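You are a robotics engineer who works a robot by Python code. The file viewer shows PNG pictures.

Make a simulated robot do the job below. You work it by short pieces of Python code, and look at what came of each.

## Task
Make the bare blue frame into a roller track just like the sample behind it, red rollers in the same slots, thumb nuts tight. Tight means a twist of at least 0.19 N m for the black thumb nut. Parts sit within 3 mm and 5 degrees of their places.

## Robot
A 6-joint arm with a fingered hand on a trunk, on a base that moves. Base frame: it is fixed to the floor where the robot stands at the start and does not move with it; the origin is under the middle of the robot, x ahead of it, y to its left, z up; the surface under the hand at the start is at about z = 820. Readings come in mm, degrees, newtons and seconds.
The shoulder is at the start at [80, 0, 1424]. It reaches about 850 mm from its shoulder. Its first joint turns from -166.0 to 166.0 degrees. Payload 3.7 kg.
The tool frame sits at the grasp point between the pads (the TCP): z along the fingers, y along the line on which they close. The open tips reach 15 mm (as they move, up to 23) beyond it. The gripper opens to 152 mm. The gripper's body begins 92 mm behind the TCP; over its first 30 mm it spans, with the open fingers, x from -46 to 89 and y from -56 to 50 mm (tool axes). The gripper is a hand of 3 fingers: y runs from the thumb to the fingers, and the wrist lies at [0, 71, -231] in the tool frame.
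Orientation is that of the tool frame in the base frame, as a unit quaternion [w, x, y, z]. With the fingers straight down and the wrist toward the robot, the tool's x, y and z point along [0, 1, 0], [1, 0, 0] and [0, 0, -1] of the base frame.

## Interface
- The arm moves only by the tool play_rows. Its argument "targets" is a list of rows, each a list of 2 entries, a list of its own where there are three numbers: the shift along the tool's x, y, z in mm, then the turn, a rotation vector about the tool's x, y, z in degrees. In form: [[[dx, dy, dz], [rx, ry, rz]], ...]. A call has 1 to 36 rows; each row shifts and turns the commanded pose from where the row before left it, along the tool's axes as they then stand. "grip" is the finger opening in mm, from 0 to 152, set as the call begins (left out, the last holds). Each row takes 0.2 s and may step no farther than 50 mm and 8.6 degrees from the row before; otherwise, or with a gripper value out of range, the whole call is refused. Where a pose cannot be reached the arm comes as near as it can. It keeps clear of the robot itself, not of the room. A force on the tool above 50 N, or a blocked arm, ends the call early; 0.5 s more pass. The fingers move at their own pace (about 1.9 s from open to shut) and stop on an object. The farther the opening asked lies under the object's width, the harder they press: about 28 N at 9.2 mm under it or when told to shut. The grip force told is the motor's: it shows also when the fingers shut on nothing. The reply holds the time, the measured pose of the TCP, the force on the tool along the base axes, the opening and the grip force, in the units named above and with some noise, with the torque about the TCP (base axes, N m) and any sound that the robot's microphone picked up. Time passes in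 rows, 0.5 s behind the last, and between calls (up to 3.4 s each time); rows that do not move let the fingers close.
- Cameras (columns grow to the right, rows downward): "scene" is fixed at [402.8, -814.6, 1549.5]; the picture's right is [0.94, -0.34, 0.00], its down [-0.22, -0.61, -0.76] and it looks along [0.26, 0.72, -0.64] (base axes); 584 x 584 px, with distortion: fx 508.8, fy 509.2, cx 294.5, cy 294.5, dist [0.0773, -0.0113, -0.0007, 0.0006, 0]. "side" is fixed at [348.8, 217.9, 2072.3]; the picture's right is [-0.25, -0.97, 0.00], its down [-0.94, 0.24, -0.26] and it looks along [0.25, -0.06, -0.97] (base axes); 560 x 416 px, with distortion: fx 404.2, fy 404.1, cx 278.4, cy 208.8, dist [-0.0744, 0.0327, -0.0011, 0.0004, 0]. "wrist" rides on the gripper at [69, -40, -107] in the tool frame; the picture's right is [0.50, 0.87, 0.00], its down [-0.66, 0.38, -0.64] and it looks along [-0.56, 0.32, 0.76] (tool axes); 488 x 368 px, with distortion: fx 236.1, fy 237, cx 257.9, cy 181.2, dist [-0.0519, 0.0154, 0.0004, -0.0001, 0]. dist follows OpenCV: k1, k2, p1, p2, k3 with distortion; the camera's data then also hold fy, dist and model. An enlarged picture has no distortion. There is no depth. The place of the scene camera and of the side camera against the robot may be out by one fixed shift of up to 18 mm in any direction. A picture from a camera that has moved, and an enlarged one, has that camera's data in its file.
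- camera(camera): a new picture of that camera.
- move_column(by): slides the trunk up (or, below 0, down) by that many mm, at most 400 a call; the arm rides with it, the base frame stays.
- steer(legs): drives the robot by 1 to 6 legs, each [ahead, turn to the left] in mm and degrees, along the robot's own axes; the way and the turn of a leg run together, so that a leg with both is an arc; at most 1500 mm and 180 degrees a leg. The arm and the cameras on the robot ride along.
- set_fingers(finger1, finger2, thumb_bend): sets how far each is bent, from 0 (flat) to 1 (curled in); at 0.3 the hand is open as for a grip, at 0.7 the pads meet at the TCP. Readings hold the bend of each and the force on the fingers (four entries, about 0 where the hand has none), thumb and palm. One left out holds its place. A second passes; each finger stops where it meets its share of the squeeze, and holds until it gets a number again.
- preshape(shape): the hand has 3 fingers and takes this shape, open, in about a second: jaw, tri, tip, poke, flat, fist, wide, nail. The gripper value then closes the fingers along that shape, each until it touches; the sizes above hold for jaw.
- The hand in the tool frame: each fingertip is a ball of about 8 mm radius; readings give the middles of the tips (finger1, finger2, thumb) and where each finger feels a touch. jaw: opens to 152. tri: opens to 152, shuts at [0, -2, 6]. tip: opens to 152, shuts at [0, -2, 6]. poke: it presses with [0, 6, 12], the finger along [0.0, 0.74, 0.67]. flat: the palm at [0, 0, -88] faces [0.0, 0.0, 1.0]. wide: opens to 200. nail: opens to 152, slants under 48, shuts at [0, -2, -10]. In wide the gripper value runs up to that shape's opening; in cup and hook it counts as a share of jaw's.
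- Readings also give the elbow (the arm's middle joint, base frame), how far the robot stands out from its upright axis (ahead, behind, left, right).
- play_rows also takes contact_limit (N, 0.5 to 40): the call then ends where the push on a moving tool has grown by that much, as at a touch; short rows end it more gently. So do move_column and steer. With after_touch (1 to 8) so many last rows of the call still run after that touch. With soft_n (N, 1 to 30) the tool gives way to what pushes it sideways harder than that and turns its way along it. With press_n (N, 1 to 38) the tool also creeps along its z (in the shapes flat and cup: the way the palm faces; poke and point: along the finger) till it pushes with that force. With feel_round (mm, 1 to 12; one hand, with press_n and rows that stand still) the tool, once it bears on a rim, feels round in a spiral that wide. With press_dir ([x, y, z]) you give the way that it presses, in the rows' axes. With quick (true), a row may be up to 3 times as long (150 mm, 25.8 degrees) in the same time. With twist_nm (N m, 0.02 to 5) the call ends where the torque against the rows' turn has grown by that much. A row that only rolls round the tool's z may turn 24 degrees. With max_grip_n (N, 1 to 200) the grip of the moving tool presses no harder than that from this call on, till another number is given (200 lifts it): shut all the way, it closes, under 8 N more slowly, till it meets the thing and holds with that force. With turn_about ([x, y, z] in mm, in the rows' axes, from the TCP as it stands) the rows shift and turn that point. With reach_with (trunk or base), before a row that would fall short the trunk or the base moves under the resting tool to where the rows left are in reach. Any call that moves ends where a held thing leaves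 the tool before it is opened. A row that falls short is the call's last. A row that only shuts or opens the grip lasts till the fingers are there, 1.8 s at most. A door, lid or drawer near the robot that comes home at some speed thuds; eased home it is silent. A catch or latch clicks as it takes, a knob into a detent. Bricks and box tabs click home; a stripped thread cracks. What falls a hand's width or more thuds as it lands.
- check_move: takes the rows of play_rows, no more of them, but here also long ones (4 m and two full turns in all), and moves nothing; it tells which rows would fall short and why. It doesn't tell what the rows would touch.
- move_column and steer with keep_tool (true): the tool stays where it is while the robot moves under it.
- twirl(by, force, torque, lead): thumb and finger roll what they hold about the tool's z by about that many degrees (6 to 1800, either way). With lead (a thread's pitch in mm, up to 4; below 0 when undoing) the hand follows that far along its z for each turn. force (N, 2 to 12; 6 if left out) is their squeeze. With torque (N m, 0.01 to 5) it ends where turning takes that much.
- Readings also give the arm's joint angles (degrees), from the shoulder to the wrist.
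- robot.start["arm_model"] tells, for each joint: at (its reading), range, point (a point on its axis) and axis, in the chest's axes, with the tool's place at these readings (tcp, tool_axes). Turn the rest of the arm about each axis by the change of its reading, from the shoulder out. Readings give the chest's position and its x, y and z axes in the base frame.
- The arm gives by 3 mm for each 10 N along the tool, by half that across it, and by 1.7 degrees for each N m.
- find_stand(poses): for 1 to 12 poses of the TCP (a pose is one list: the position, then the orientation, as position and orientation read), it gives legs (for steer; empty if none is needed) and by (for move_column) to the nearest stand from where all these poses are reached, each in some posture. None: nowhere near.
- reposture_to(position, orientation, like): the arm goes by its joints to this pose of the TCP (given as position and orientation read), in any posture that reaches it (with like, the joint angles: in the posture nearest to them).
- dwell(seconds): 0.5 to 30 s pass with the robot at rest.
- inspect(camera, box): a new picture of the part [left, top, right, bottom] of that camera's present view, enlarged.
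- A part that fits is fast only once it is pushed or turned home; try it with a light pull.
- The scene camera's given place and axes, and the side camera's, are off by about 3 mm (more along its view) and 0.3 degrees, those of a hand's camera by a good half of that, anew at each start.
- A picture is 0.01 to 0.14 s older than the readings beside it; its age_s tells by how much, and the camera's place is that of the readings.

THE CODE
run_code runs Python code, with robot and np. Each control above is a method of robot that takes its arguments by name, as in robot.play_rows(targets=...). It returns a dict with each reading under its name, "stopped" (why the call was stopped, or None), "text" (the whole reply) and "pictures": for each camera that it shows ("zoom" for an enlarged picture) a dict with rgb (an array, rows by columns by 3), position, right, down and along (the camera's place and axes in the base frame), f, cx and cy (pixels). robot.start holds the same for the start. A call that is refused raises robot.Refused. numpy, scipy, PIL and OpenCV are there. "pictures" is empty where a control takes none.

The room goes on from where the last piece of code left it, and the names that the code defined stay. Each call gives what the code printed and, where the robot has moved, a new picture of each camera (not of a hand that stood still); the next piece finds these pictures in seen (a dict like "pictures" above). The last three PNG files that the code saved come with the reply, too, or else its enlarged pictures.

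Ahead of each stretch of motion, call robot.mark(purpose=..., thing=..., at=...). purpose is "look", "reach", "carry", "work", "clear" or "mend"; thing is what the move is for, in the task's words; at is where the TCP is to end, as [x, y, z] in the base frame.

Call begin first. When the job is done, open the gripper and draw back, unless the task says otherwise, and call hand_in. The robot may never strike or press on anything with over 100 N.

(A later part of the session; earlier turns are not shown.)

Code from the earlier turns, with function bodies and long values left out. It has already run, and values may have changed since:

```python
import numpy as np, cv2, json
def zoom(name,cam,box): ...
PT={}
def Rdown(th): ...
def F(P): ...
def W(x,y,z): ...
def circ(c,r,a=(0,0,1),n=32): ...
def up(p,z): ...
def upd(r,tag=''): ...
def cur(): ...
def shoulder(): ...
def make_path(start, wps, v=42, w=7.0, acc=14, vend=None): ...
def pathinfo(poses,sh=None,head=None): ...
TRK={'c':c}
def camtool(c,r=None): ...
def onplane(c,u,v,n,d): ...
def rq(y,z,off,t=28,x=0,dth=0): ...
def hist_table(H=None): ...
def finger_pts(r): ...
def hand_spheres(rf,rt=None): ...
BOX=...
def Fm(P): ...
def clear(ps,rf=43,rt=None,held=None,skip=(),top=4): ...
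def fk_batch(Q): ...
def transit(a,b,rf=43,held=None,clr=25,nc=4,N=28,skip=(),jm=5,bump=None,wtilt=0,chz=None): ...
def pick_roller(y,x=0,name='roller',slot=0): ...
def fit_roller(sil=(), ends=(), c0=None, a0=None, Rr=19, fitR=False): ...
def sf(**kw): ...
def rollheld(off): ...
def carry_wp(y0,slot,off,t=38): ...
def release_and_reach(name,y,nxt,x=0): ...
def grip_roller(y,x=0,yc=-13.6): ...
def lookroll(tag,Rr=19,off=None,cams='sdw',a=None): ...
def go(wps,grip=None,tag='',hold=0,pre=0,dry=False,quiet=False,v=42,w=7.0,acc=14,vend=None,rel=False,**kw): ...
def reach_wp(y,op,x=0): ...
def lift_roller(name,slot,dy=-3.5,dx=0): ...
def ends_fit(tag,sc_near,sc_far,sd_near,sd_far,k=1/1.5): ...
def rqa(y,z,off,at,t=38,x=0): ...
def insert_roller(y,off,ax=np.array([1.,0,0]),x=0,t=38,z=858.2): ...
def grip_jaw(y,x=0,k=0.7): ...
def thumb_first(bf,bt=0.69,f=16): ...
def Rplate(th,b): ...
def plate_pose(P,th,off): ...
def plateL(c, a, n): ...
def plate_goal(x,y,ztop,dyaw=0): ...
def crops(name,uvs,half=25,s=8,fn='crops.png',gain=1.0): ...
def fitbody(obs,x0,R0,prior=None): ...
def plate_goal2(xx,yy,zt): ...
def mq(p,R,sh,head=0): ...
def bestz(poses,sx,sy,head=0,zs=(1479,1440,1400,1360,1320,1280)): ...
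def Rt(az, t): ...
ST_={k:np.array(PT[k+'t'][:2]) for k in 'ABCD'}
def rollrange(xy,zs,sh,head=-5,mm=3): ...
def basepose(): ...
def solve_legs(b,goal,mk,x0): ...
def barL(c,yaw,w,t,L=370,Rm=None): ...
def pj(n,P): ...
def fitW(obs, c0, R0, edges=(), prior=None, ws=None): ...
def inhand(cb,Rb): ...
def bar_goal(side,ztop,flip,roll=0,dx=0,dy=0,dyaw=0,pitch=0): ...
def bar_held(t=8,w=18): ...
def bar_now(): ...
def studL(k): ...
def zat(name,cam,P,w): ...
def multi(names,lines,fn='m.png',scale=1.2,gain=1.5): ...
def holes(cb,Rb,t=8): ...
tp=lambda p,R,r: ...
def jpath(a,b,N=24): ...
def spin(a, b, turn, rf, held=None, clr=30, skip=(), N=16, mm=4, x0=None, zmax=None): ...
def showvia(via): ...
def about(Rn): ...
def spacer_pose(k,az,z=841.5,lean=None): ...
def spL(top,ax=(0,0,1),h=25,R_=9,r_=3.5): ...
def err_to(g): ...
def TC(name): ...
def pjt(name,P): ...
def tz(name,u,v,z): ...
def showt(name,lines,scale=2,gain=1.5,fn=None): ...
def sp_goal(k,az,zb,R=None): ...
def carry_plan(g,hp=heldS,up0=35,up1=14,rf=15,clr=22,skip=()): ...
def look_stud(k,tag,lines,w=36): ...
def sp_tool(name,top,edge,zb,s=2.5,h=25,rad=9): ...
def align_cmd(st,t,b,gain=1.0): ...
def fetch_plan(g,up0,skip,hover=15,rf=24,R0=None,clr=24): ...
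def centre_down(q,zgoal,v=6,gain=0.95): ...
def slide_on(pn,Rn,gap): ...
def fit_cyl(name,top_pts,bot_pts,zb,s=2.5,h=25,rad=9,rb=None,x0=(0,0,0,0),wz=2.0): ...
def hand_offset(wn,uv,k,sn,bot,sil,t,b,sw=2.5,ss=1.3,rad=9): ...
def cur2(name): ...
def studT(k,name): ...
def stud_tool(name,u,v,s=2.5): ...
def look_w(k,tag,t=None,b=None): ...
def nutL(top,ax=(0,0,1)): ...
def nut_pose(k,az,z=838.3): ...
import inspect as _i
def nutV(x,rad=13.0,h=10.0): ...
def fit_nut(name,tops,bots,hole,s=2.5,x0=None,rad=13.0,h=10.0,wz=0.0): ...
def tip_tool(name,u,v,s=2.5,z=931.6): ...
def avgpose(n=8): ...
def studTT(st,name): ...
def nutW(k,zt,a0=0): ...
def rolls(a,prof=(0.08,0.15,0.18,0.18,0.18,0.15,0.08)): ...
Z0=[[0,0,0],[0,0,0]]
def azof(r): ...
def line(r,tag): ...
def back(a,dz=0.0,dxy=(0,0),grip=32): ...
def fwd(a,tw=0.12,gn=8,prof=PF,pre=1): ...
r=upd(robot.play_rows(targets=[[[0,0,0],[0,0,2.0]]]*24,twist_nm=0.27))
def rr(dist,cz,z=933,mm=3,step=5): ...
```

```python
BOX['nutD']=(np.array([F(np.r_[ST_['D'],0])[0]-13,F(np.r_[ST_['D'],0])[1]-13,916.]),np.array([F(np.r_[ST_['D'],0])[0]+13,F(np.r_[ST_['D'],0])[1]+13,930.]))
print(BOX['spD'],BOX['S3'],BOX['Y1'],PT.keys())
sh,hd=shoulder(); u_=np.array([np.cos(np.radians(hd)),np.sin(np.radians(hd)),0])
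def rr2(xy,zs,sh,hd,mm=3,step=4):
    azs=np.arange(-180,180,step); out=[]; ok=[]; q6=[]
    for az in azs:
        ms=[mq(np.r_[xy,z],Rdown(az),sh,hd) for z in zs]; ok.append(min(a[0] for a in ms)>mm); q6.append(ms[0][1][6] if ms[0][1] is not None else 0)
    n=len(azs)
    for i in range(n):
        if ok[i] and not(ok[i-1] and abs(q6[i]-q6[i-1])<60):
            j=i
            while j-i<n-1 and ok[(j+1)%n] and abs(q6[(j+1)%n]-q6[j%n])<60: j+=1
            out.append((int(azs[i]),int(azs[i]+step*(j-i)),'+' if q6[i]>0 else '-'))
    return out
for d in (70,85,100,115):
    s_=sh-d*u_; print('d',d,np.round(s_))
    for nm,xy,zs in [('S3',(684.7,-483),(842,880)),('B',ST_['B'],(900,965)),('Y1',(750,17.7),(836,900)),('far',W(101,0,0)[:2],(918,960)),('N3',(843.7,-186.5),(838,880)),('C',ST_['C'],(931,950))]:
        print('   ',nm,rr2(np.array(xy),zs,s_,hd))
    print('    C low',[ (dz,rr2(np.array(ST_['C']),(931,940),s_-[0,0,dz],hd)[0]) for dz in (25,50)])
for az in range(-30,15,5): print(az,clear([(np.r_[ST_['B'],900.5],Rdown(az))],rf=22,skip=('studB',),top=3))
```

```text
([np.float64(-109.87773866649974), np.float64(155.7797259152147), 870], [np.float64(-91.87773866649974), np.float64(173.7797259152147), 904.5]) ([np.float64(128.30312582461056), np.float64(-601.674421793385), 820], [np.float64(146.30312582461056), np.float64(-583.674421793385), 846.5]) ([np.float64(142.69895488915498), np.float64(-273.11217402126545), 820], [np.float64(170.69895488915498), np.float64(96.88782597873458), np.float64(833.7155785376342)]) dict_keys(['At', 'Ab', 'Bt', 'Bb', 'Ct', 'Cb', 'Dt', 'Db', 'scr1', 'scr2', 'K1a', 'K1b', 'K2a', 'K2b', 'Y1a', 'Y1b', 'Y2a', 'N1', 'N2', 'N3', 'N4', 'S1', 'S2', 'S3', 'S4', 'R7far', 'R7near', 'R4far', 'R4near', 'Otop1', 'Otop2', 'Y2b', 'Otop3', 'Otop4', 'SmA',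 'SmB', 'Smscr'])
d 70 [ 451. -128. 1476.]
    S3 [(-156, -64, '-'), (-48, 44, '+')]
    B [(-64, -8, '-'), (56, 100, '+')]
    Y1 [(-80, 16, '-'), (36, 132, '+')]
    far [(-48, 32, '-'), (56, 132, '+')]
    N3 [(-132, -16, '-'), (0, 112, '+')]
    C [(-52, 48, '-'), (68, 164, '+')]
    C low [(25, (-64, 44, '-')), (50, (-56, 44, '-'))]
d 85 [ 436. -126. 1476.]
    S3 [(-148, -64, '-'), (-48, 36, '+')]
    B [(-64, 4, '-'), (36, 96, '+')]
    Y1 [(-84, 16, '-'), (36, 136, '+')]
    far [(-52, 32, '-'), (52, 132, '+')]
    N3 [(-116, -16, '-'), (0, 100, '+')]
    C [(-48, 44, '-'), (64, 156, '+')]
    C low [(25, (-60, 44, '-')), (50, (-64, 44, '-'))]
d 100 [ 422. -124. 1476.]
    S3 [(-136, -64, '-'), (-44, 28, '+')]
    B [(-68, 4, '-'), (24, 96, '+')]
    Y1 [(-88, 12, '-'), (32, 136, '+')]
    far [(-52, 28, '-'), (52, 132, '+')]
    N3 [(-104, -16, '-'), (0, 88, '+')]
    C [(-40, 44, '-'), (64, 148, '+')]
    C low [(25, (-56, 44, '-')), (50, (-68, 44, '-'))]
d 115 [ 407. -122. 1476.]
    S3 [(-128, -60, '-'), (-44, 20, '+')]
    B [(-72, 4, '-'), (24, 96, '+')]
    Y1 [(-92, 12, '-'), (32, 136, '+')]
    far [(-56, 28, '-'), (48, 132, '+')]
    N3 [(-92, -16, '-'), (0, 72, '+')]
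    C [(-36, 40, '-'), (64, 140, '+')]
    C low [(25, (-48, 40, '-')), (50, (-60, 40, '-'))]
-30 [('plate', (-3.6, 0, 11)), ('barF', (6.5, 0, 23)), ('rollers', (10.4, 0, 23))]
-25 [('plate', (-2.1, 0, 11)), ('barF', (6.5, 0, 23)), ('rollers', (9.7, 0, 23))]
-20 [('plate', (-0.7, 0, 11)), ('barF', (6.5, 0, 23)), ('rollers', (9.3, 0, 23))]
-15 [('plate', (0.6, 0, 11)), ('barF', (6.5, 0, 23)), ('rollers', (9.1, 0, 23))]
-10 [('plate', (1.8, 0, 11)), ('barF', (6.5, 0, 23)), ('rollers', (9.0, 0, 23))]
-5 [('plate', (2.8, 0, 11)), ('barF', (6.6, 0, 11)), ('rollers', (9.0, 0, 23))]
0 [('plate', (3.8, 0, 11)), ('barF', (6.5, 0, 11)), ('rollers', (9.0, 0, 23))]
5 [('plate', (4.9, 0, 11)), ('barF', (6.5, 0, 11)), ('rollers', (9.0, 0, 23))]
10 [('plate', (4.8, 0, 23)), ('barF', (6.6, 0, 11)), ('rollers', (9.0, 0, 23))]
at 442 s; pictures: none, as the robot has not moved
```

```python
TRK['c']=cur(); pc,Rc=TRK['c']
robot.mark(purpose='clear',thing='black thumb nut',at=[float(pc[0]),float(pc[1]),float(pc[2]+50)])
r=go([(pc+[0,0,14],Rc,6,10),(pc+[0,0,50],Rc)],grip=36,pre=1,v=25,acc=12,max_grip_n=8)
zat('sc_nD18','scene',np.r_[ST_['D'],925],22); multi(['sc_nD18'],lines=nutW('D',929.3),scale=1.5,gain=2.2,fn='m1.png')
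robot.mark(purpose='reach',thing='white spacer',at=[684.7,-483.0,842.5])
r=upd(robot.steer(legs=[[-90,0]])); print(r['text']); TRK['c']=cur(); print(shoulder())
```

```text
t 444.6 stop None | p [516.8 292.6 981.5] F() [-100.68  164.31  981.5 ] thumb az 140.67 z [-0.0072, -0.0034, -1.0] | force [-0.3, -0.1, -0.7] M [-0.01, 0.02, -0.01] | w 36.3 gf 0.0 [0.0, 0.0, 0.0, 0.1, 0.0, 0.1] tips [[22.0, 12.9, 6.1], [-23.2, 12.7, 6.6], [-0.4, -26.1, 5.9]] q [-89.8, 16.6, 0.0, 92.6, 33.5, -86.4, 126.7] chest [442.6, -126.2, 1475.9]
   n 5 stop None err [ 0.5 -1.5  1.8] rot err [ 0.1   0.05 -0.51] | vs cmd [ 0.5 -1.5  1.8]
time_s: 446.4
position: [428.8, 305.7, 981.2]
orientation: [0.001, 0.905, 0.426, -0.003]
ft_force: [0.3, -0.3, -1.1]
moment: [0.01, 0.0, -0.01]
gripper_width: 36.3
finger_force: 0.1
shape: tip
bend: [0.61, 0.61, 0.6]
finger forces: [0.1, 0.1, 0.0, 0.0, 0.1, 0.1]
fingertips: [[22.0, 12.9, 6.1], [-23.2, 12.7, 6.6], [-0.4, -26.1, 5.9]]
joint angles: [-89.8, 16.7, 0.0, 92.6, 33.5, -86.4, 126.7]
elbow: [447.4, 5.0, 1158.4]
trunk travel left (down, up): [-836.0, 4.0]
robot x, y, heading: [353.2, -115.4, -7.7]
stands out: [268.0, 268.0, 537.0, 304.0]
chest position: [353.1, -115.7, 1476.4]
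chest axes: [[0.9912, -0.1323, -0.0008], [0.1323, 0.9912, -0.0002], [0.0008, 0.0001, 1.0]]
(array([ 432.3 , -126.27, 1476.34]), np.float64(-7.602594489760649))
at 446 s; pictures: scene, wrist, side, m1.png
```

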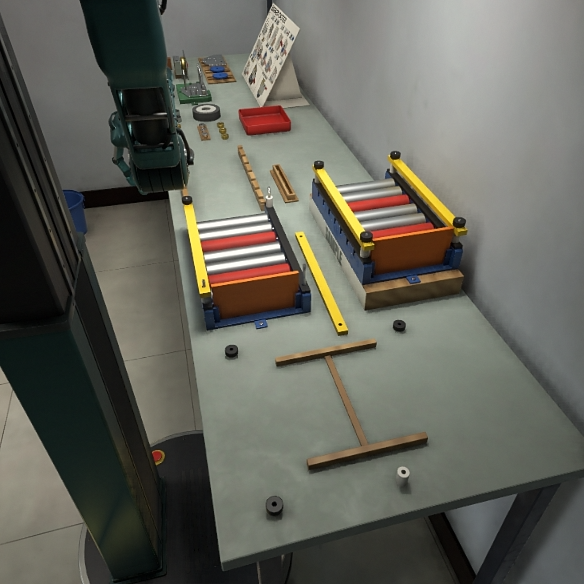

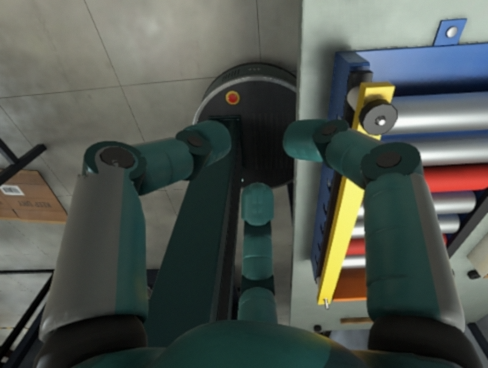

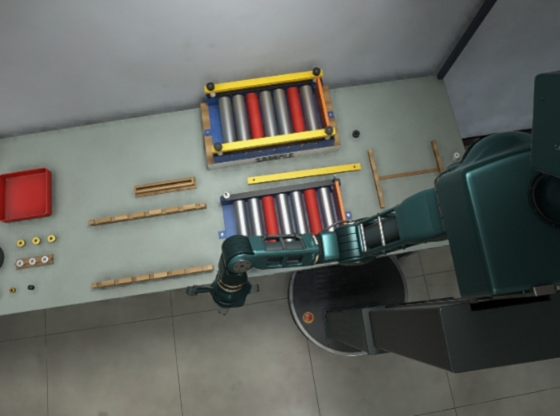

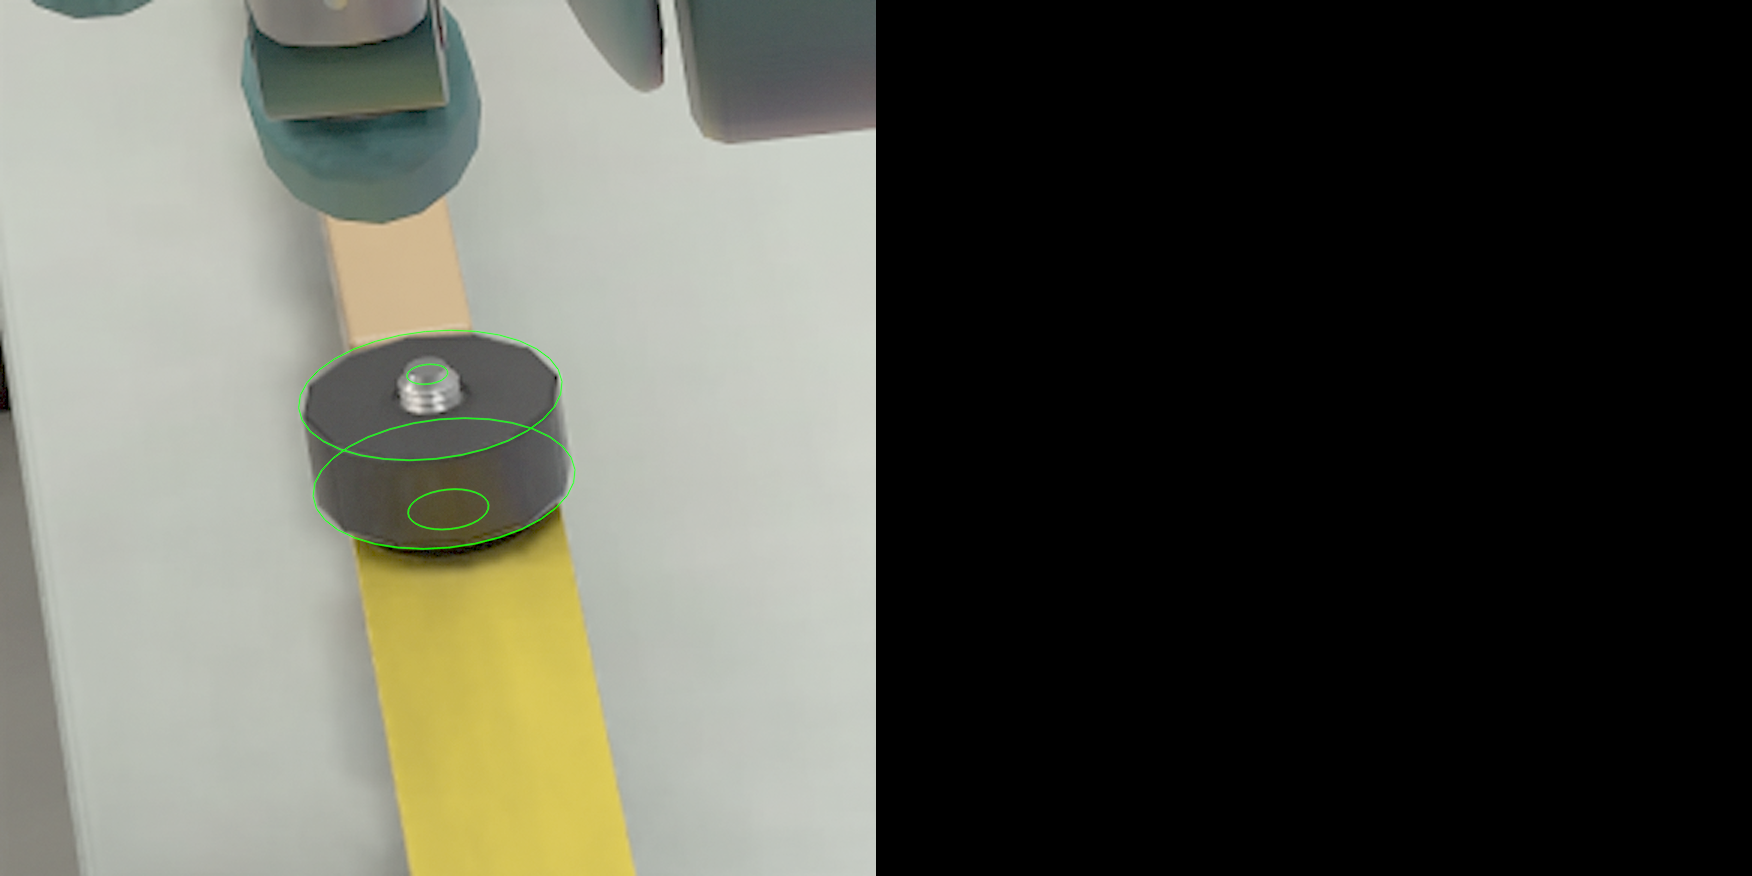

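```python
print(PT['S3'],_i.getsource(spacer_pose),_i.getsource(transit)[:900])
sh,hd=shoulder()
for az in (-110,-100,-90,-80,-70):
    g=(np.r_[PT['S3'][:2],842.5],Rdown(az)); print(az,mq(*g,sh,hd),clear([g],rf=26,skip=('S3','table'),top=2))
g=(np.r_[PT['S3'][:2],842.5],Rdown(-90))
a=TRK['c']; b=(g[0]+[0,0,60],g[1])
via=transit(a,b,rf=26,clr=36,skip=('S3',)); showvia(via)
wp=[(v_[0],v_[1],30) for v_ in via]+[(b[0],b[1],15),(g[0]+[0,0,26],g[1])]
ps=make_path(a,wp,v=50,w=13,acc=12); print(pathinfo(ps),clear(ps,rf=26,skip=('S3',),top=5))
```

```text
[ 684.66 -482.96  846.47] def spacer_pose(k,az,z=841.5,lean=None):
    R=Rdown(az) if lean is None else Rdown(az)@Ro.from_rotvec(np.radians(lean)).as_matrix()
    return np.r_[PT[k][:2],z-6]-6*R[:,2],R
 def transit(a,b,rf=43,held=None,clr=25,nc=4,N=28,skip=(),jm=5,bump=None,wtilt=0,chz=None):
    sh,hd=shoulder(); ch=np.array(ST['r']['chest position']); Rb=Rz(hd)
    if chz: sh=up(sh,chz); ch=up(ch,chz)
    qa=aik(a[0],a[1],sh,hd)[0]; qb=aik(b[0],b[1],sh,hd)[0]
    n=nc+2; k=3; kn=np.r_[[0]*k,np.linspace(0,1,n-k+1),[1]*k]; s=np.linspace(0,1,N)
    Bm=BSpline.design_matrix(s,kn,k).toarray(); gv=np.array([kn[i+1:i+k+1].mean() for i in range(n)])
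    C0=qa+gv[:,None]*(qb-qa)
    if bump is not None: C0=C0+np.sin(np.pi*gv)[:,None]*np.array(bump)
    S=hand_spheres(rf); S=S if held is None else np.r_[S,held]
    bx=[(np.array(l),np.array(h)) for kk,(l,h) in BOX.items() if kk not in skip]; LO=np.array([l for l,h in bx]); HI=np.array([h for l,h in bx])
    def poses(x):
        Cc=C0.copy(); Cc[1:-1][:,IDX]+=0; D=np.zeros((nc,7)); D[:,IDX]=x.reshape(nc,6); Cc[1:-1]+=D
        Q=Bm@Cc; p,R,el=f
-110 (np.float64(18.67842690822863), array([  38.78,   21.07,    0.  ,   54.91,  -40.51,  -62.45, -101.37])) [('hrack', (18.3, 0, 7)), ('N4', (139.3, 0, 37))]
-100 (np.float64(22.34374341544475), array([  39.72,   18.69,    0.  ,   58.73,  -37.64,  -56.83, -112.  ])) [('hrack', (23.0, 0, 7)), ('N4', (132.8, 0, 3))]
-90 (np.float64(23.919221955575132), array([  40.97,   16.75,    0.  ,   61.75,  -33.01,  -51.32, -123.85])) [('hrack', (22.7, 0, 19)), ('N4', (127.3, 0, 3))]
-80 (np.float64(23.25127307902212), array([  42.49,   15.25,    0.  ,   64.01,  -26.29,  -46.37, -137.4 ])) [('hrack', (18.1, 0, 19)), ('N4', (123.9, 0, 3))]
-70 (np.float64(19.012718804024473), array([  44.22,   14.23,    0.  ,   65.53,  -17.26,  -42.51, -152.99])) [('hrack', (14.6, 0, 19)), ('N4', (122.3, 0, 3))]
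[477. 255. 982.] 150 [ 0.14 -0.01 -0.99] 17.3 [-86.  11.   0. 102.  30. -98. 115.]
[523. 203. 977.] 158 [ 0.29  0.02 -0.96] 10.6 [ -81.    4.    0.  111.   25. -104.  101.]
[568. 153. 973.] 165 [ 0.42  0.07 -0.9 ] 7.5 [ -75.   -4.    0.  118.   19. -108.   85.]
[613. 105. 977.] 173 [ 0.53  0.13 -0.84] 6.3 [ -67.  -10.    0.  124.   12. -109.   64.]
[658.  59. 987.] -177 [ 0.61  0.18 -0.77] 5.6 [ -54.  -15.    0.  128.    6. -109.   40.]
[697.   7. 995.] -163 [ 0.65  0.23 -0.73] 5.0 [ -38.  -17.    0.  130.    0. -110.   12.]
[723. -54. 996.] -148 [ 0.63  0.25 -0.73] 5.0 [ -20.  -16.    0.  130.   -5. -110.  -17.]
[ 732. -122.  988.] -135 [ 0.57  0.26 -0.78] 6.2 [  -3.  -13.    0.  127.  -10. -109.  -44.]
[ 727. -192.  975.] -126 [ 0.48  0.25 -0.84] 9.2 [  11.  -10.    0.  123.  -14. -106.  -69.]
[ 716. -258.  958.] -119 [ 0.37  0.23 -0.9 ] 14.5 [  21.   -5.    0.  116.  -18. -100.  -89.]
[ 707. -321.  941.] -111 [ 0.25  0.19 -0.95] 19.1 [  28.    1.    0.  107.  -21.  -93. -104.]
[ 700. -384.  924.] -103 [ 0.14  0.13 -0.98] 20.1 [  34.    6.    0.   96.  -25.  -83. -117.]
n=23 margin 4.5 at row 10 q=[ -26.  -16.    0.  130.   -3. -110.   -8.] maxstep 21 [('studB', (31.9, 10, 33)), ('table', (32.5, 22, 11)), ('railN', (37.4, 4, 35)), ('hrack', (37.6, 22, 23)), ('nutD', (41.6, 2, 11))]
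at 446 s; pictures: none, as the robot has not moved
```

```python
ps=go(wp,v=50,w=13,acc=12,dry=True)
r=go(wp,v=50,w=13,acc=12,quick=True,grip=32,hold=2)
zoom('w_s3a','wrist',[206,92,310,196]); p_,R_=cur2('w_s3a'); t_=R_.T@(PT['S3']-p_); print(t_,p_); showt('w_s3a',spL(t_,(0,0,-1)),scale=2.5,gain=1.2)
```

```text
n=23 margin 4.5 at row 10 q=[ -26.  -16.    0.  130.   -3. -110.   -8.] maxstep 21
every row is in reach
fingertips at the last pose, as now bent (base frame): [[662.0, -471.0, 863.0], [707.0, -471.0, 863.0], [684.0, -510.0, 863.0]]
t 451.6 stop None | p [ 681.7 -483.9  868.3] F() [ 134.44 -593.89  868.3 ] thumb az -90.00 z [-0.006, 0.0, -1.0] | force [-0.5, -0.3, 0.9] M [0.0, -0.01, 0.01] | w 32.2 gf 0.2 [0.0, 0.0, 0.0, 0.0, 0.1, 0.0] tips [[21.5, 11.6, 5.9], [-21.5, 12.3, 6.3], [-0.5, -24.5, 6.1]] q [41.2, 15.3, 0.0, 69.7, -30.5, -56.8, -128.4] chest [352.1, -115.2, 1475.4]
   n 25 stop None err [-2.96 -0.94 -0.2 ] rot err [-0.    0.34 -0.  ] | vs cmd [-2.96 -0.94 -0.2 ]
[-2.23 -0.82 19.27] [ 682.49 -482.11  865.74]
at 452 s; pictures: scene, wrist, side, ot_w_s3a.png
```

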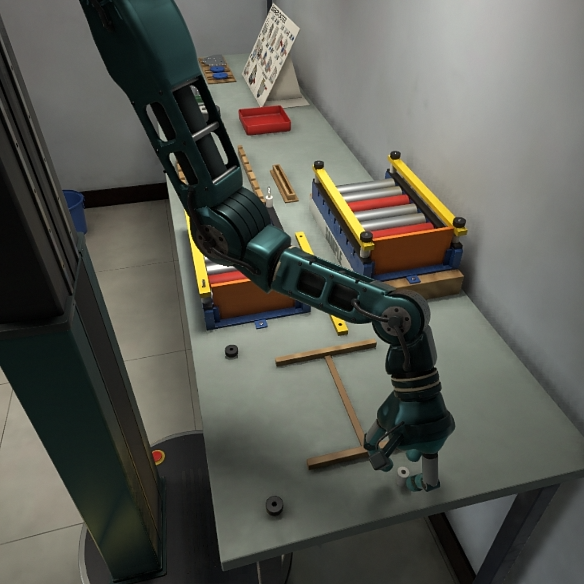

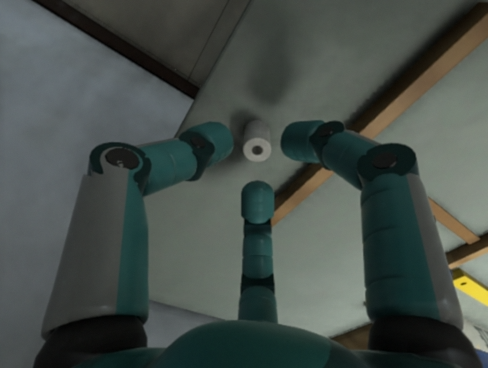

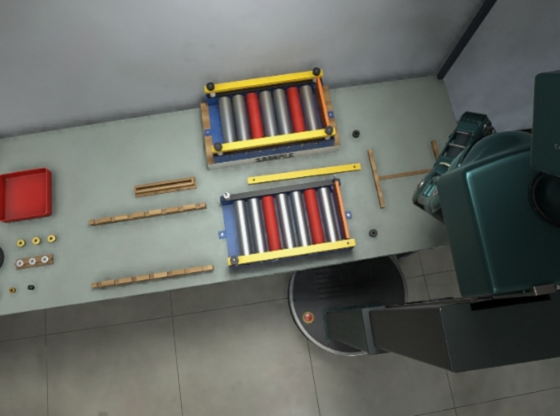

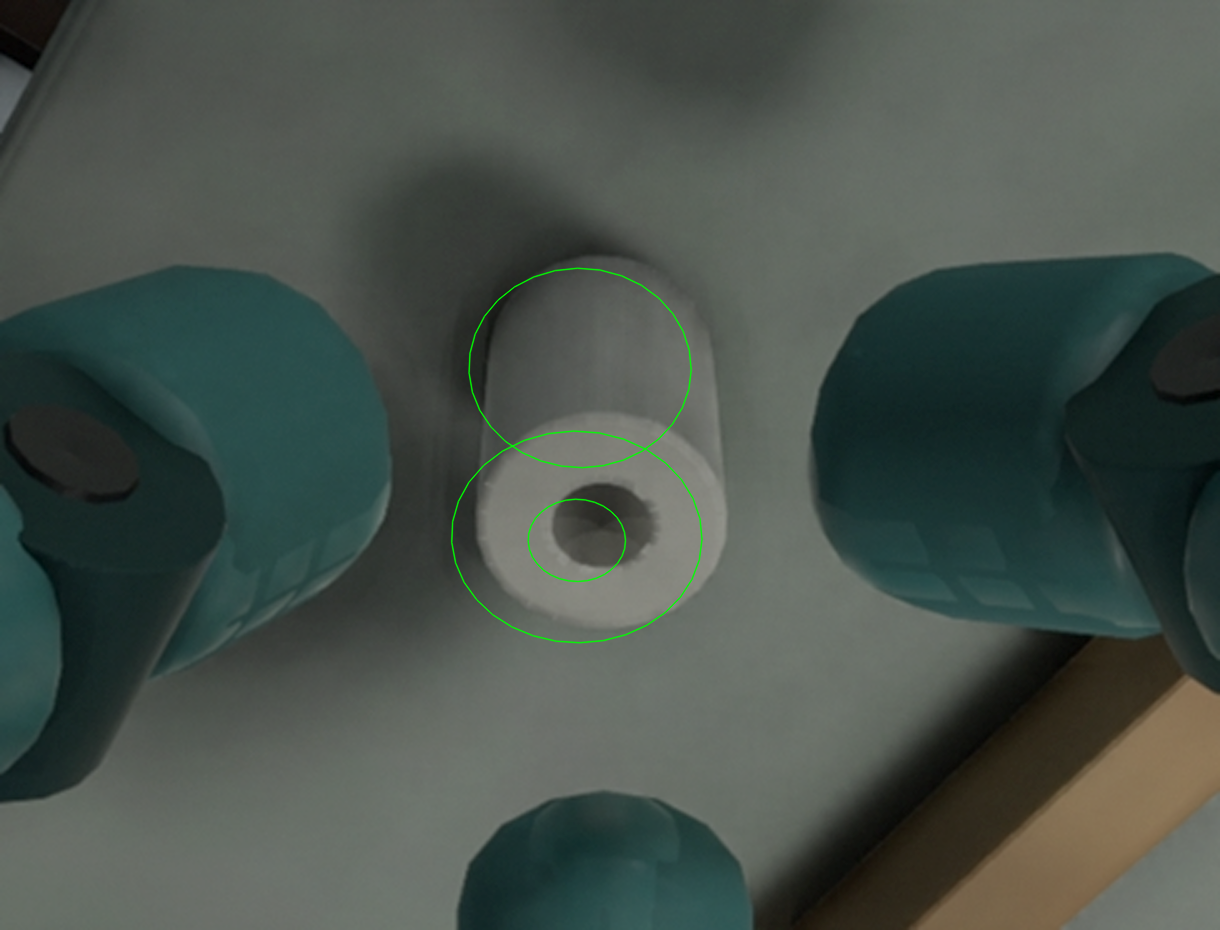

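```python
q_=tz('w_s3a',(602+.5)/2.5-.5,(523+.5)/2.5-.5,21.0); print(q_)
pc,Rc=TRK['c']; d=Rc@np.array([q_[0],q_[1]-0.5,0])
r=go([(pc+d+[0,0,-8],Rc,3),(pc+d+[0,0,-23.5],Rc)],v=9,acc=6,hold=1)
zoom('w_s3b','wrist',[206,102,310,206]); print(cur2('w_s3b')[0]); showt('w_s3b',spL(np.array([0,0.5,-2.5]),(0,0,-1)),scale=2.5,gain=1.2)
```

```text
[-0.98  0.58 21.  ]
t 452.9 stop None | p [ 685.8 -485.   845.1] F() [ 138.63 -594.61  845.1 ] thumb az -90.00 z [-0.004, 0.0, -1.0] | force [0.3, 0.6, -0.7] M [0.01, 0.03, -0.02] | w 32.2 gf 0.0 [0.1, 0.0, 0.0, 0.1, 0.0, 0.0] tips [[21.5, 11.6, 5.9], [-21.5, 12.3, 6.3], [-0.5, -24.5, 6.1]] q [40.9, 17.1, 0.0, 61.9, -32.9, -51.8, -124.2] chest [352.3, -115.3, 1475.4]
   n 5 stop None err [ 0.17 -2.13  0.1 ] rot err [-0.    0.23 -0.  ] | vs cmd [ 0.17 -2.13  0.1 ]
[ 687.48 -482.87  843.86]
at 453 s; pictures: scene, wrist, side, ot_w_s3b.png
```

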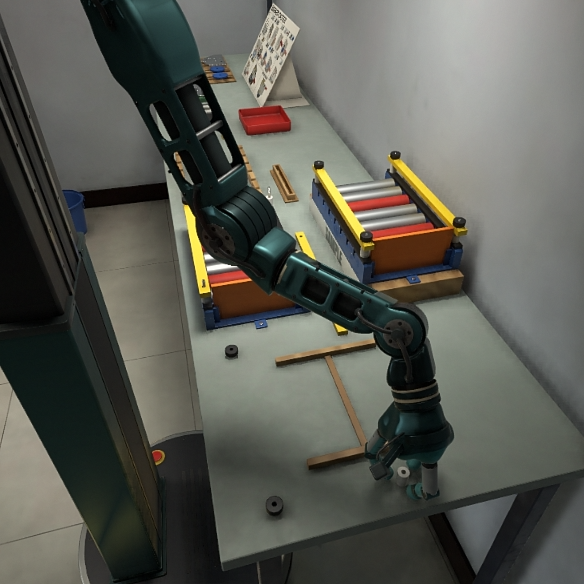

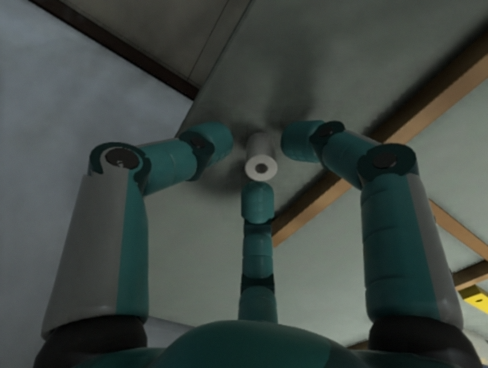

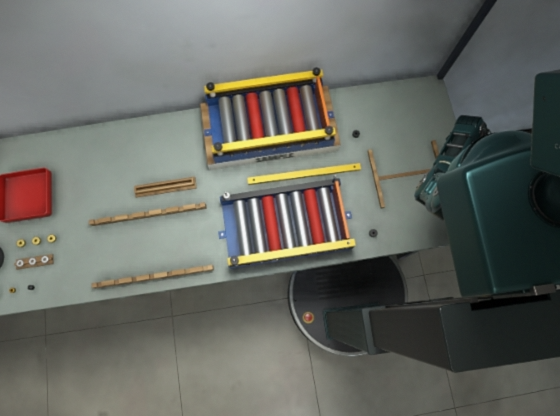

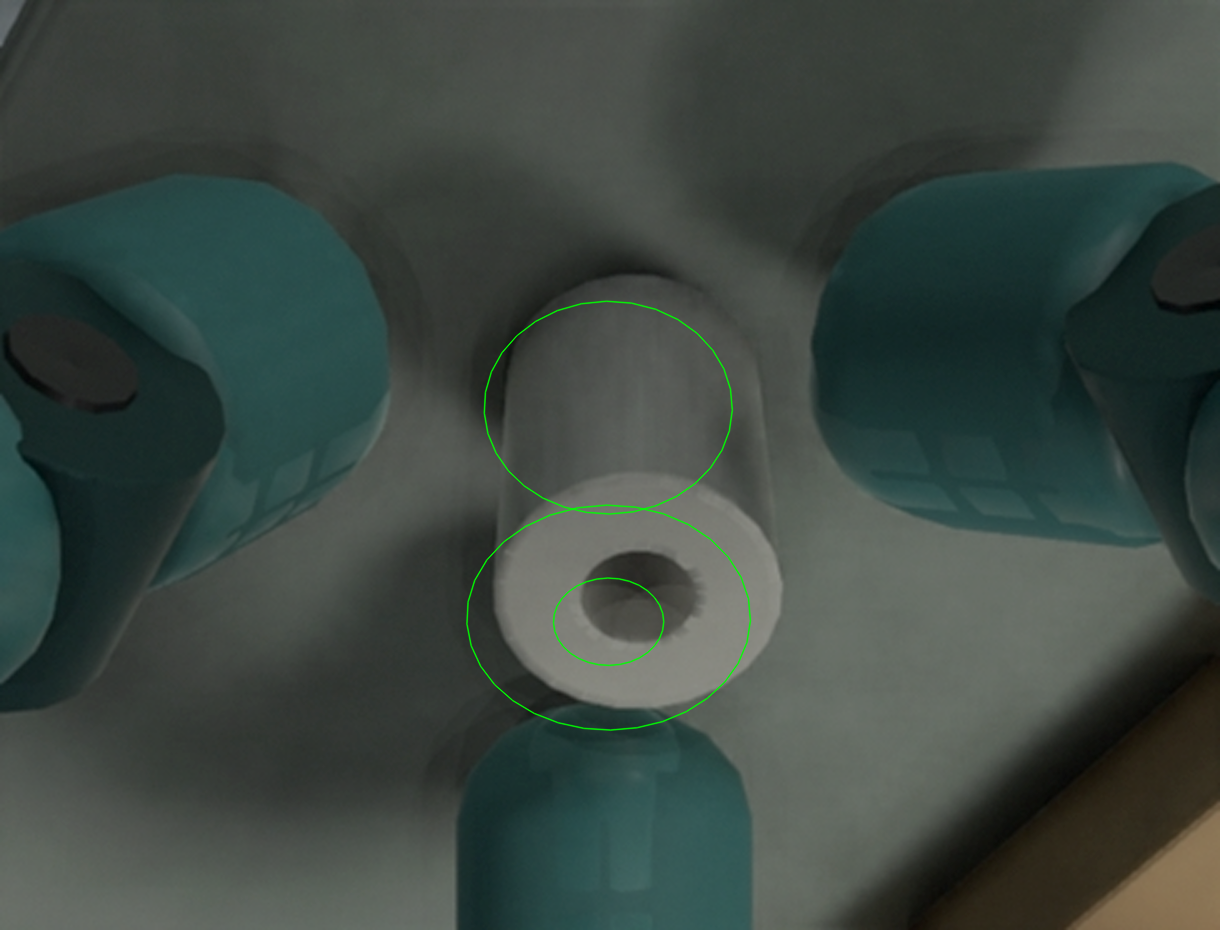

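```python
q_=tz('w_s3b',(639+.5)/2.5-.5,(593+.5)/2.5-.5,-2.0); print(q_)
pc,Rc=TRK['c']; d=Rc@np.array([q_[0]*0.85,(q_[1]-0.6)*0.85,0])
r=go([(pc+d+[0,0,-0.5],Rc)],v=4,acc=12,hold=5,grip=0,max_grip_n=6); print(r['touch'])
zoom('w_s3c','wrist',[216,122,300,206]); print(cur2('w_s3c')[0]); showt('w_s3c',spL(np.array([0,0.5,-2.5]),(0,0,-1)),scale=2.5,gain=1.2)
```

```text
[ 2.64  1.22 -2.  ]
t 454.2 stop None | p [ 683.3 -484.8  844.5] F() [ 136.12 -594.64  844.5 ] thumb az -90.00 z [-0.006, 0.0, -1.0] | force [-0.1, 0.2, -0.3] M [0.01, 0.02, 0.0] | w 14.1 gf 5.9 [5.9, 4.9, 0.0, 0.1, 4.7, 0.0] tips [[13.0, 8.1, 6.4], [-12.6, 7.9, 6.8], [0.1, -14.1, 5.7]] q [41.1, 16.8, 0.0, 62.1, -32.8, -51.7, -124.3] chest [352.4, -115.3, 1475.4]
   n 6 stop None err [-0.09 -2.46  0.  ] rot err [-0.    0.34 -0.  ] | vs cmd [-0.09 -2.46  0.  ]
[[7.8, 3.0, 5.7], [-7.2, 6.1, 6.2], [1.7, -8.2, 5.1]]
[ 684.08 -483.88  841.25]
at 454 s; pictures: scene, wrist, side, ot_w_s3c.png
```

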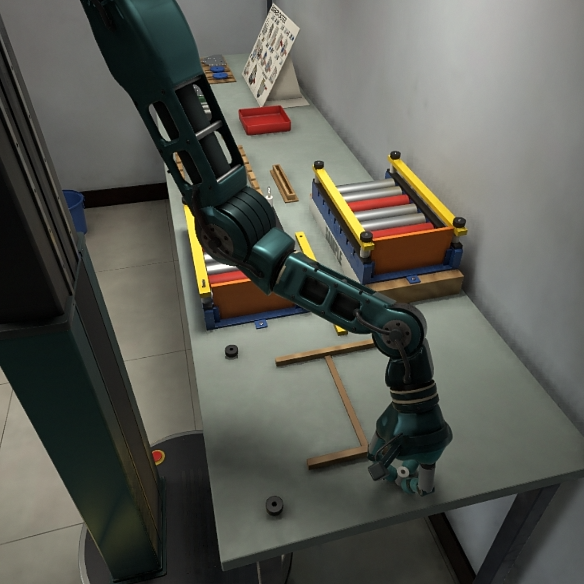

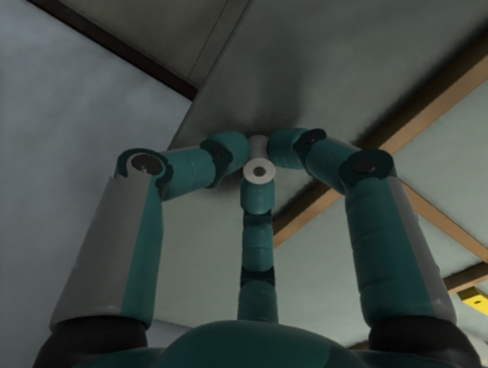

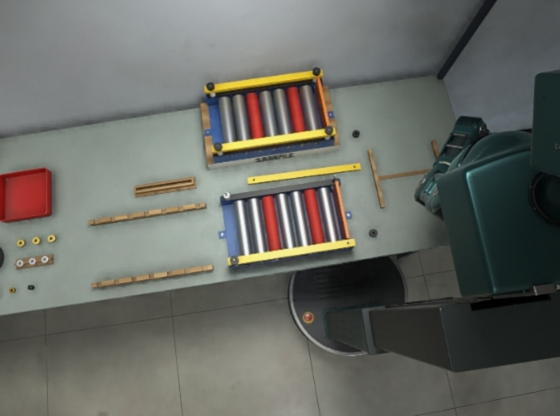

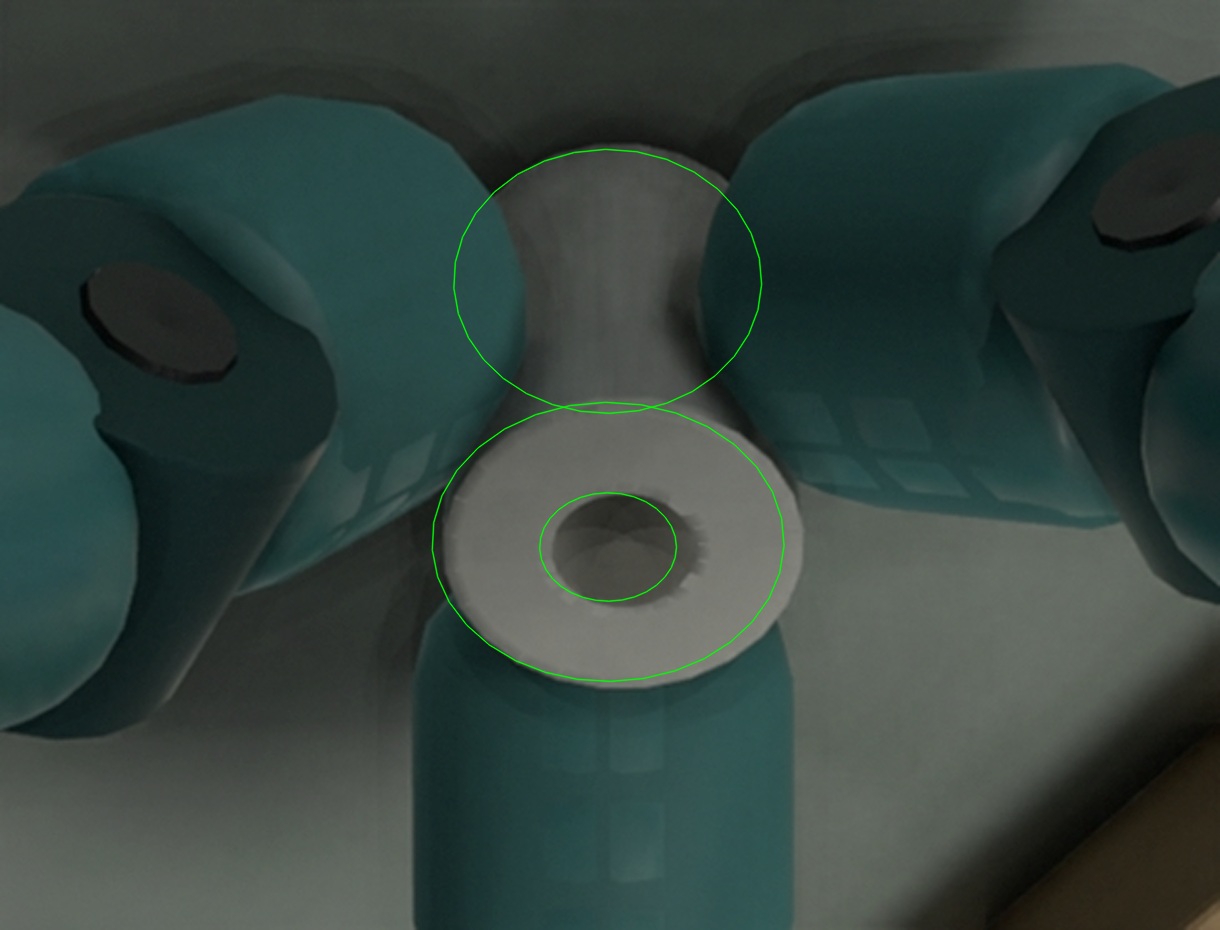

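```python
SO=np.array([0.5,0.9,22.4]); heldS=np.array([[0.5,0.9,13.4,9.],[0.5,0.9,18,9.]])
g=sp_goal('B',-1,931.6+13)
wp=carry_plan(g,hp=heldS,up0=35,up1=10,rf=16,clr=26,skip=('S3',))
wp=[(TRK['c'][0]+[0,0,14],TRK['c'][1],5,9)]+wp
showvia(wp); ps=make_path(TRK['c'],wp); print(pathinfo(ps),clear(ps,rf=16,held=heldS,skip=('S3','table'),top=5))
assert clear(ps[:-2],rf=16,held=heldS,skip=('S3','table','studB'),top=1)[0][1][0]>12
robot.mark(purpose='carry',thing='white spacer',at=[float(v) for v in sp_goal('B',-1,879.3)[0]])
r=go(wp,hold=4); BOX.pop('S3')
zoom('w_sB1','wrist',[216,102,300,186]); print(cur2('w_sB1')[0]); showt('w_sB1',studT('B','w_sB1')+spL(SO-[0,0,25],(0,0,-1)),scale=2.5,gain=1.3)
```

```text
[ 683. -482.  858.] -90 [ 0.  0. -1.] 23.2 [  41.   16.    0.   67.  -31.  -55. -127.]
[ 683. -482.  880.] -90 [ 0.  0. -1.] 22.8 [  41.   15.    0.   73.  -30.  -59. -130.]
[ 686. -451.  886.] -84 [-0.01 -0.   -1.  ] 21.0 [  38.   10.    0.   82.  -27.  -61. -135.]
[ 688. -419.  893.] -77 [-0.01 -0.   -1.  ] 19.8 [  35.    5.    0.   89.  -25.  -62. -140.]
[ 690. -387.  901.] -71 [-0.01 -0.01 -1.  ] 19.0 [  31.    1.    0.   96.  -23.  -64. -144.]
[ 691. -355.  909.] -64 [-0.02 -0.01 -1.  ] 18.6 [  27.   -2.    0.  102.  -21.  -65. -148.]
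[ 693. -323.  917.] -58 [-0.02 -0.01 -1.  ] 18.5 [  23.   -6.    0.  107.  -20.  -66. -151.]
[ 694. -291.  924.] -51 [-0.02 -0.01 -1.  ] 18.5 [  18.   -8.    0.  111.  -19.  -67. -153.]
[ 696. -259.  932.] -45 [-0.02 -0.01 -1.  ] 15.5 [  13.  -11.    0.  115.  -18.  -68. -155.]
[ 696. -228.  940.] -38 [-0.02 -0.01 -1.  ] 11.7 [   7.  -13.    0.  118.  -17.  -70. -156.]
[ 696. -197.  949.] -31 [-0.02 -0.01 -1.  ] 9.0 [   1.  -14.    0.  121.  -16.  -71. -158.]
[ 696. -167.  960.] -25 [-0.02 -0.01 -1.  ] 7.3 [  -5.  -15.    0.  124.  -15.  -73. -159.]
[ 694. -136.  969.] -18 [-0.02 -0.01 -1.  ] 6.7 [ -12.  -15.    0.  127.  -15.  -75. -159.]
[ 693. -105.  976.] -11 [-0.01 -0.01 -1.  ] 7.0 [ -18.  -15.    0.  129.  -15.  -76. -160.]
[688. -53. 977.] -1 [ 0.  0. -1.] 9.2 [ -29.  -15.    0.  128.  -15.  -76. -159.]
[688. -53. 967.] -1 [ 0.  0. -1.] 8.5 [ -29.  -15.    0.  126.  -15.  -74. -158.]
n=17 margin 6.6 at row 12 q=[ -11.  -15.    0.  127.  -15.  -75. -159.] maxstep 8 [('studB', (8.0, 16, 42)), ('plate', (23.9, 16, 42)), ('hrack', (27.2, 3, 42)), ('sampleTop', (51.1, 13, 27)), ('barF', (60.5, 16, 42))]
t 458.7 stop None | p [687.3 -55.1 965.9] F() [ 100.86 -166.37  965.9 ] thumb az -0.97 z [0.0, 0.0, -1.0] | force [-0.5, -0.2, 0.2] M [0.01, -0.01, -0.01] | w 14.0 gf 6.2 [5.6, 4.8, 0.0, 0.1, 4.8, 0.0] tips [[13.0, 8.1, 6.4], [-12.6, 7.9, 6.8], [0.1, -14.1, 5.7]] q [-28.9, -15.8, 0.0, 126.1, -14.8, -73.0, -158.1] chest [352.2, -115.1, 1475.4]
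   n 21 stop None err [-1.19 -1.61 -1.1 ] rot err [0.   0.   0.03] | vs cmd [-1.19 -1.61 -1.1 ]
[686.35 -53.19 964.28]
at 459 s; pictures: scene, wrist, side, ot_w_sB1.png
```

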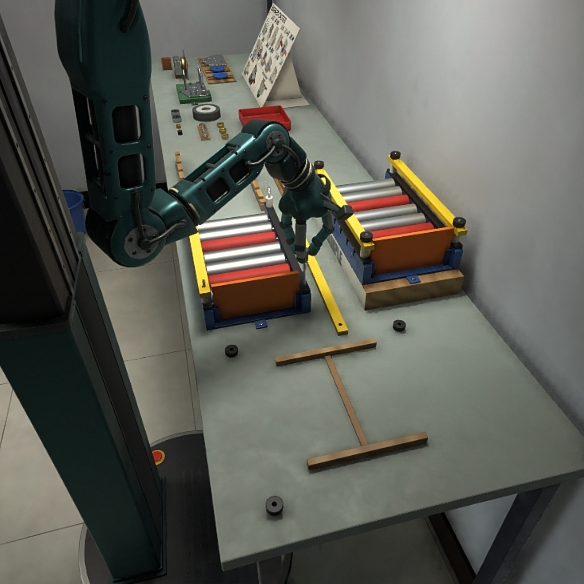

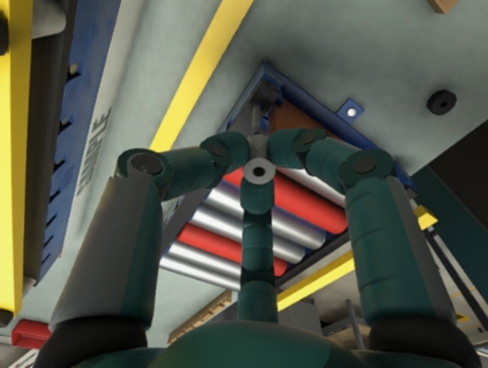

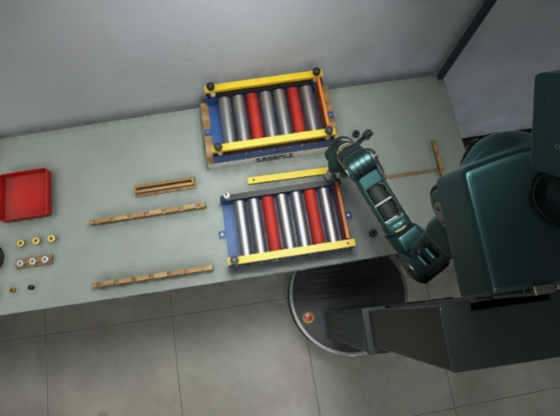

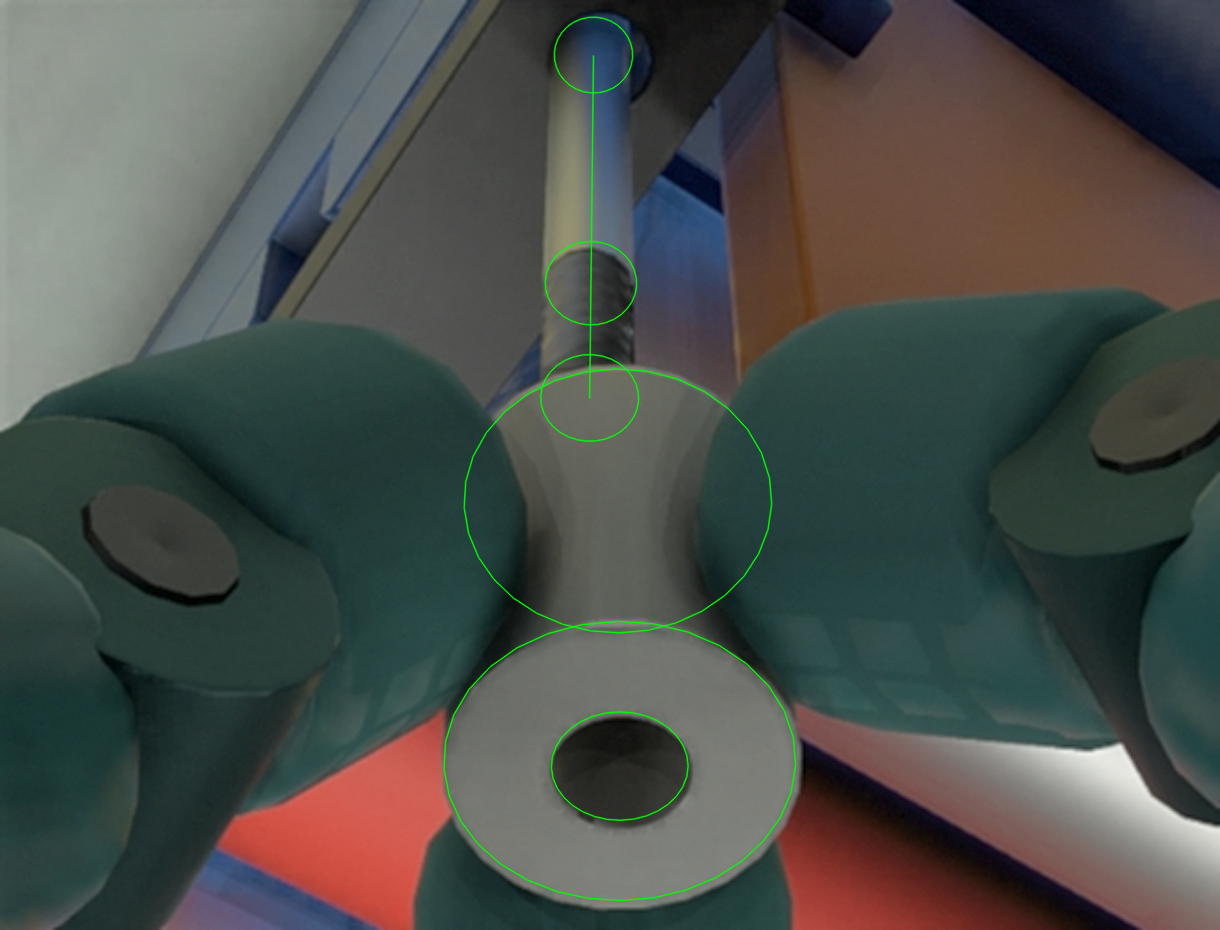

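```python
st=stud_tool('w_sB1',588,247); print(st)
zat('sc_sB1','scene',np.r_[ST_['B'],935],24)
p_,R_=cur2('w_sB1'); p_=p_+[0,0,1.0]
multi(['sc_sB1'],lines=studL('B')+[np.array(circ(p_+R_@SO,9))],scale=1.5,gain=2.0,fn='m1.png')
```

```text
[ 0.29 -1.12 32.69]
at 459 s; pictures: m1.png
```

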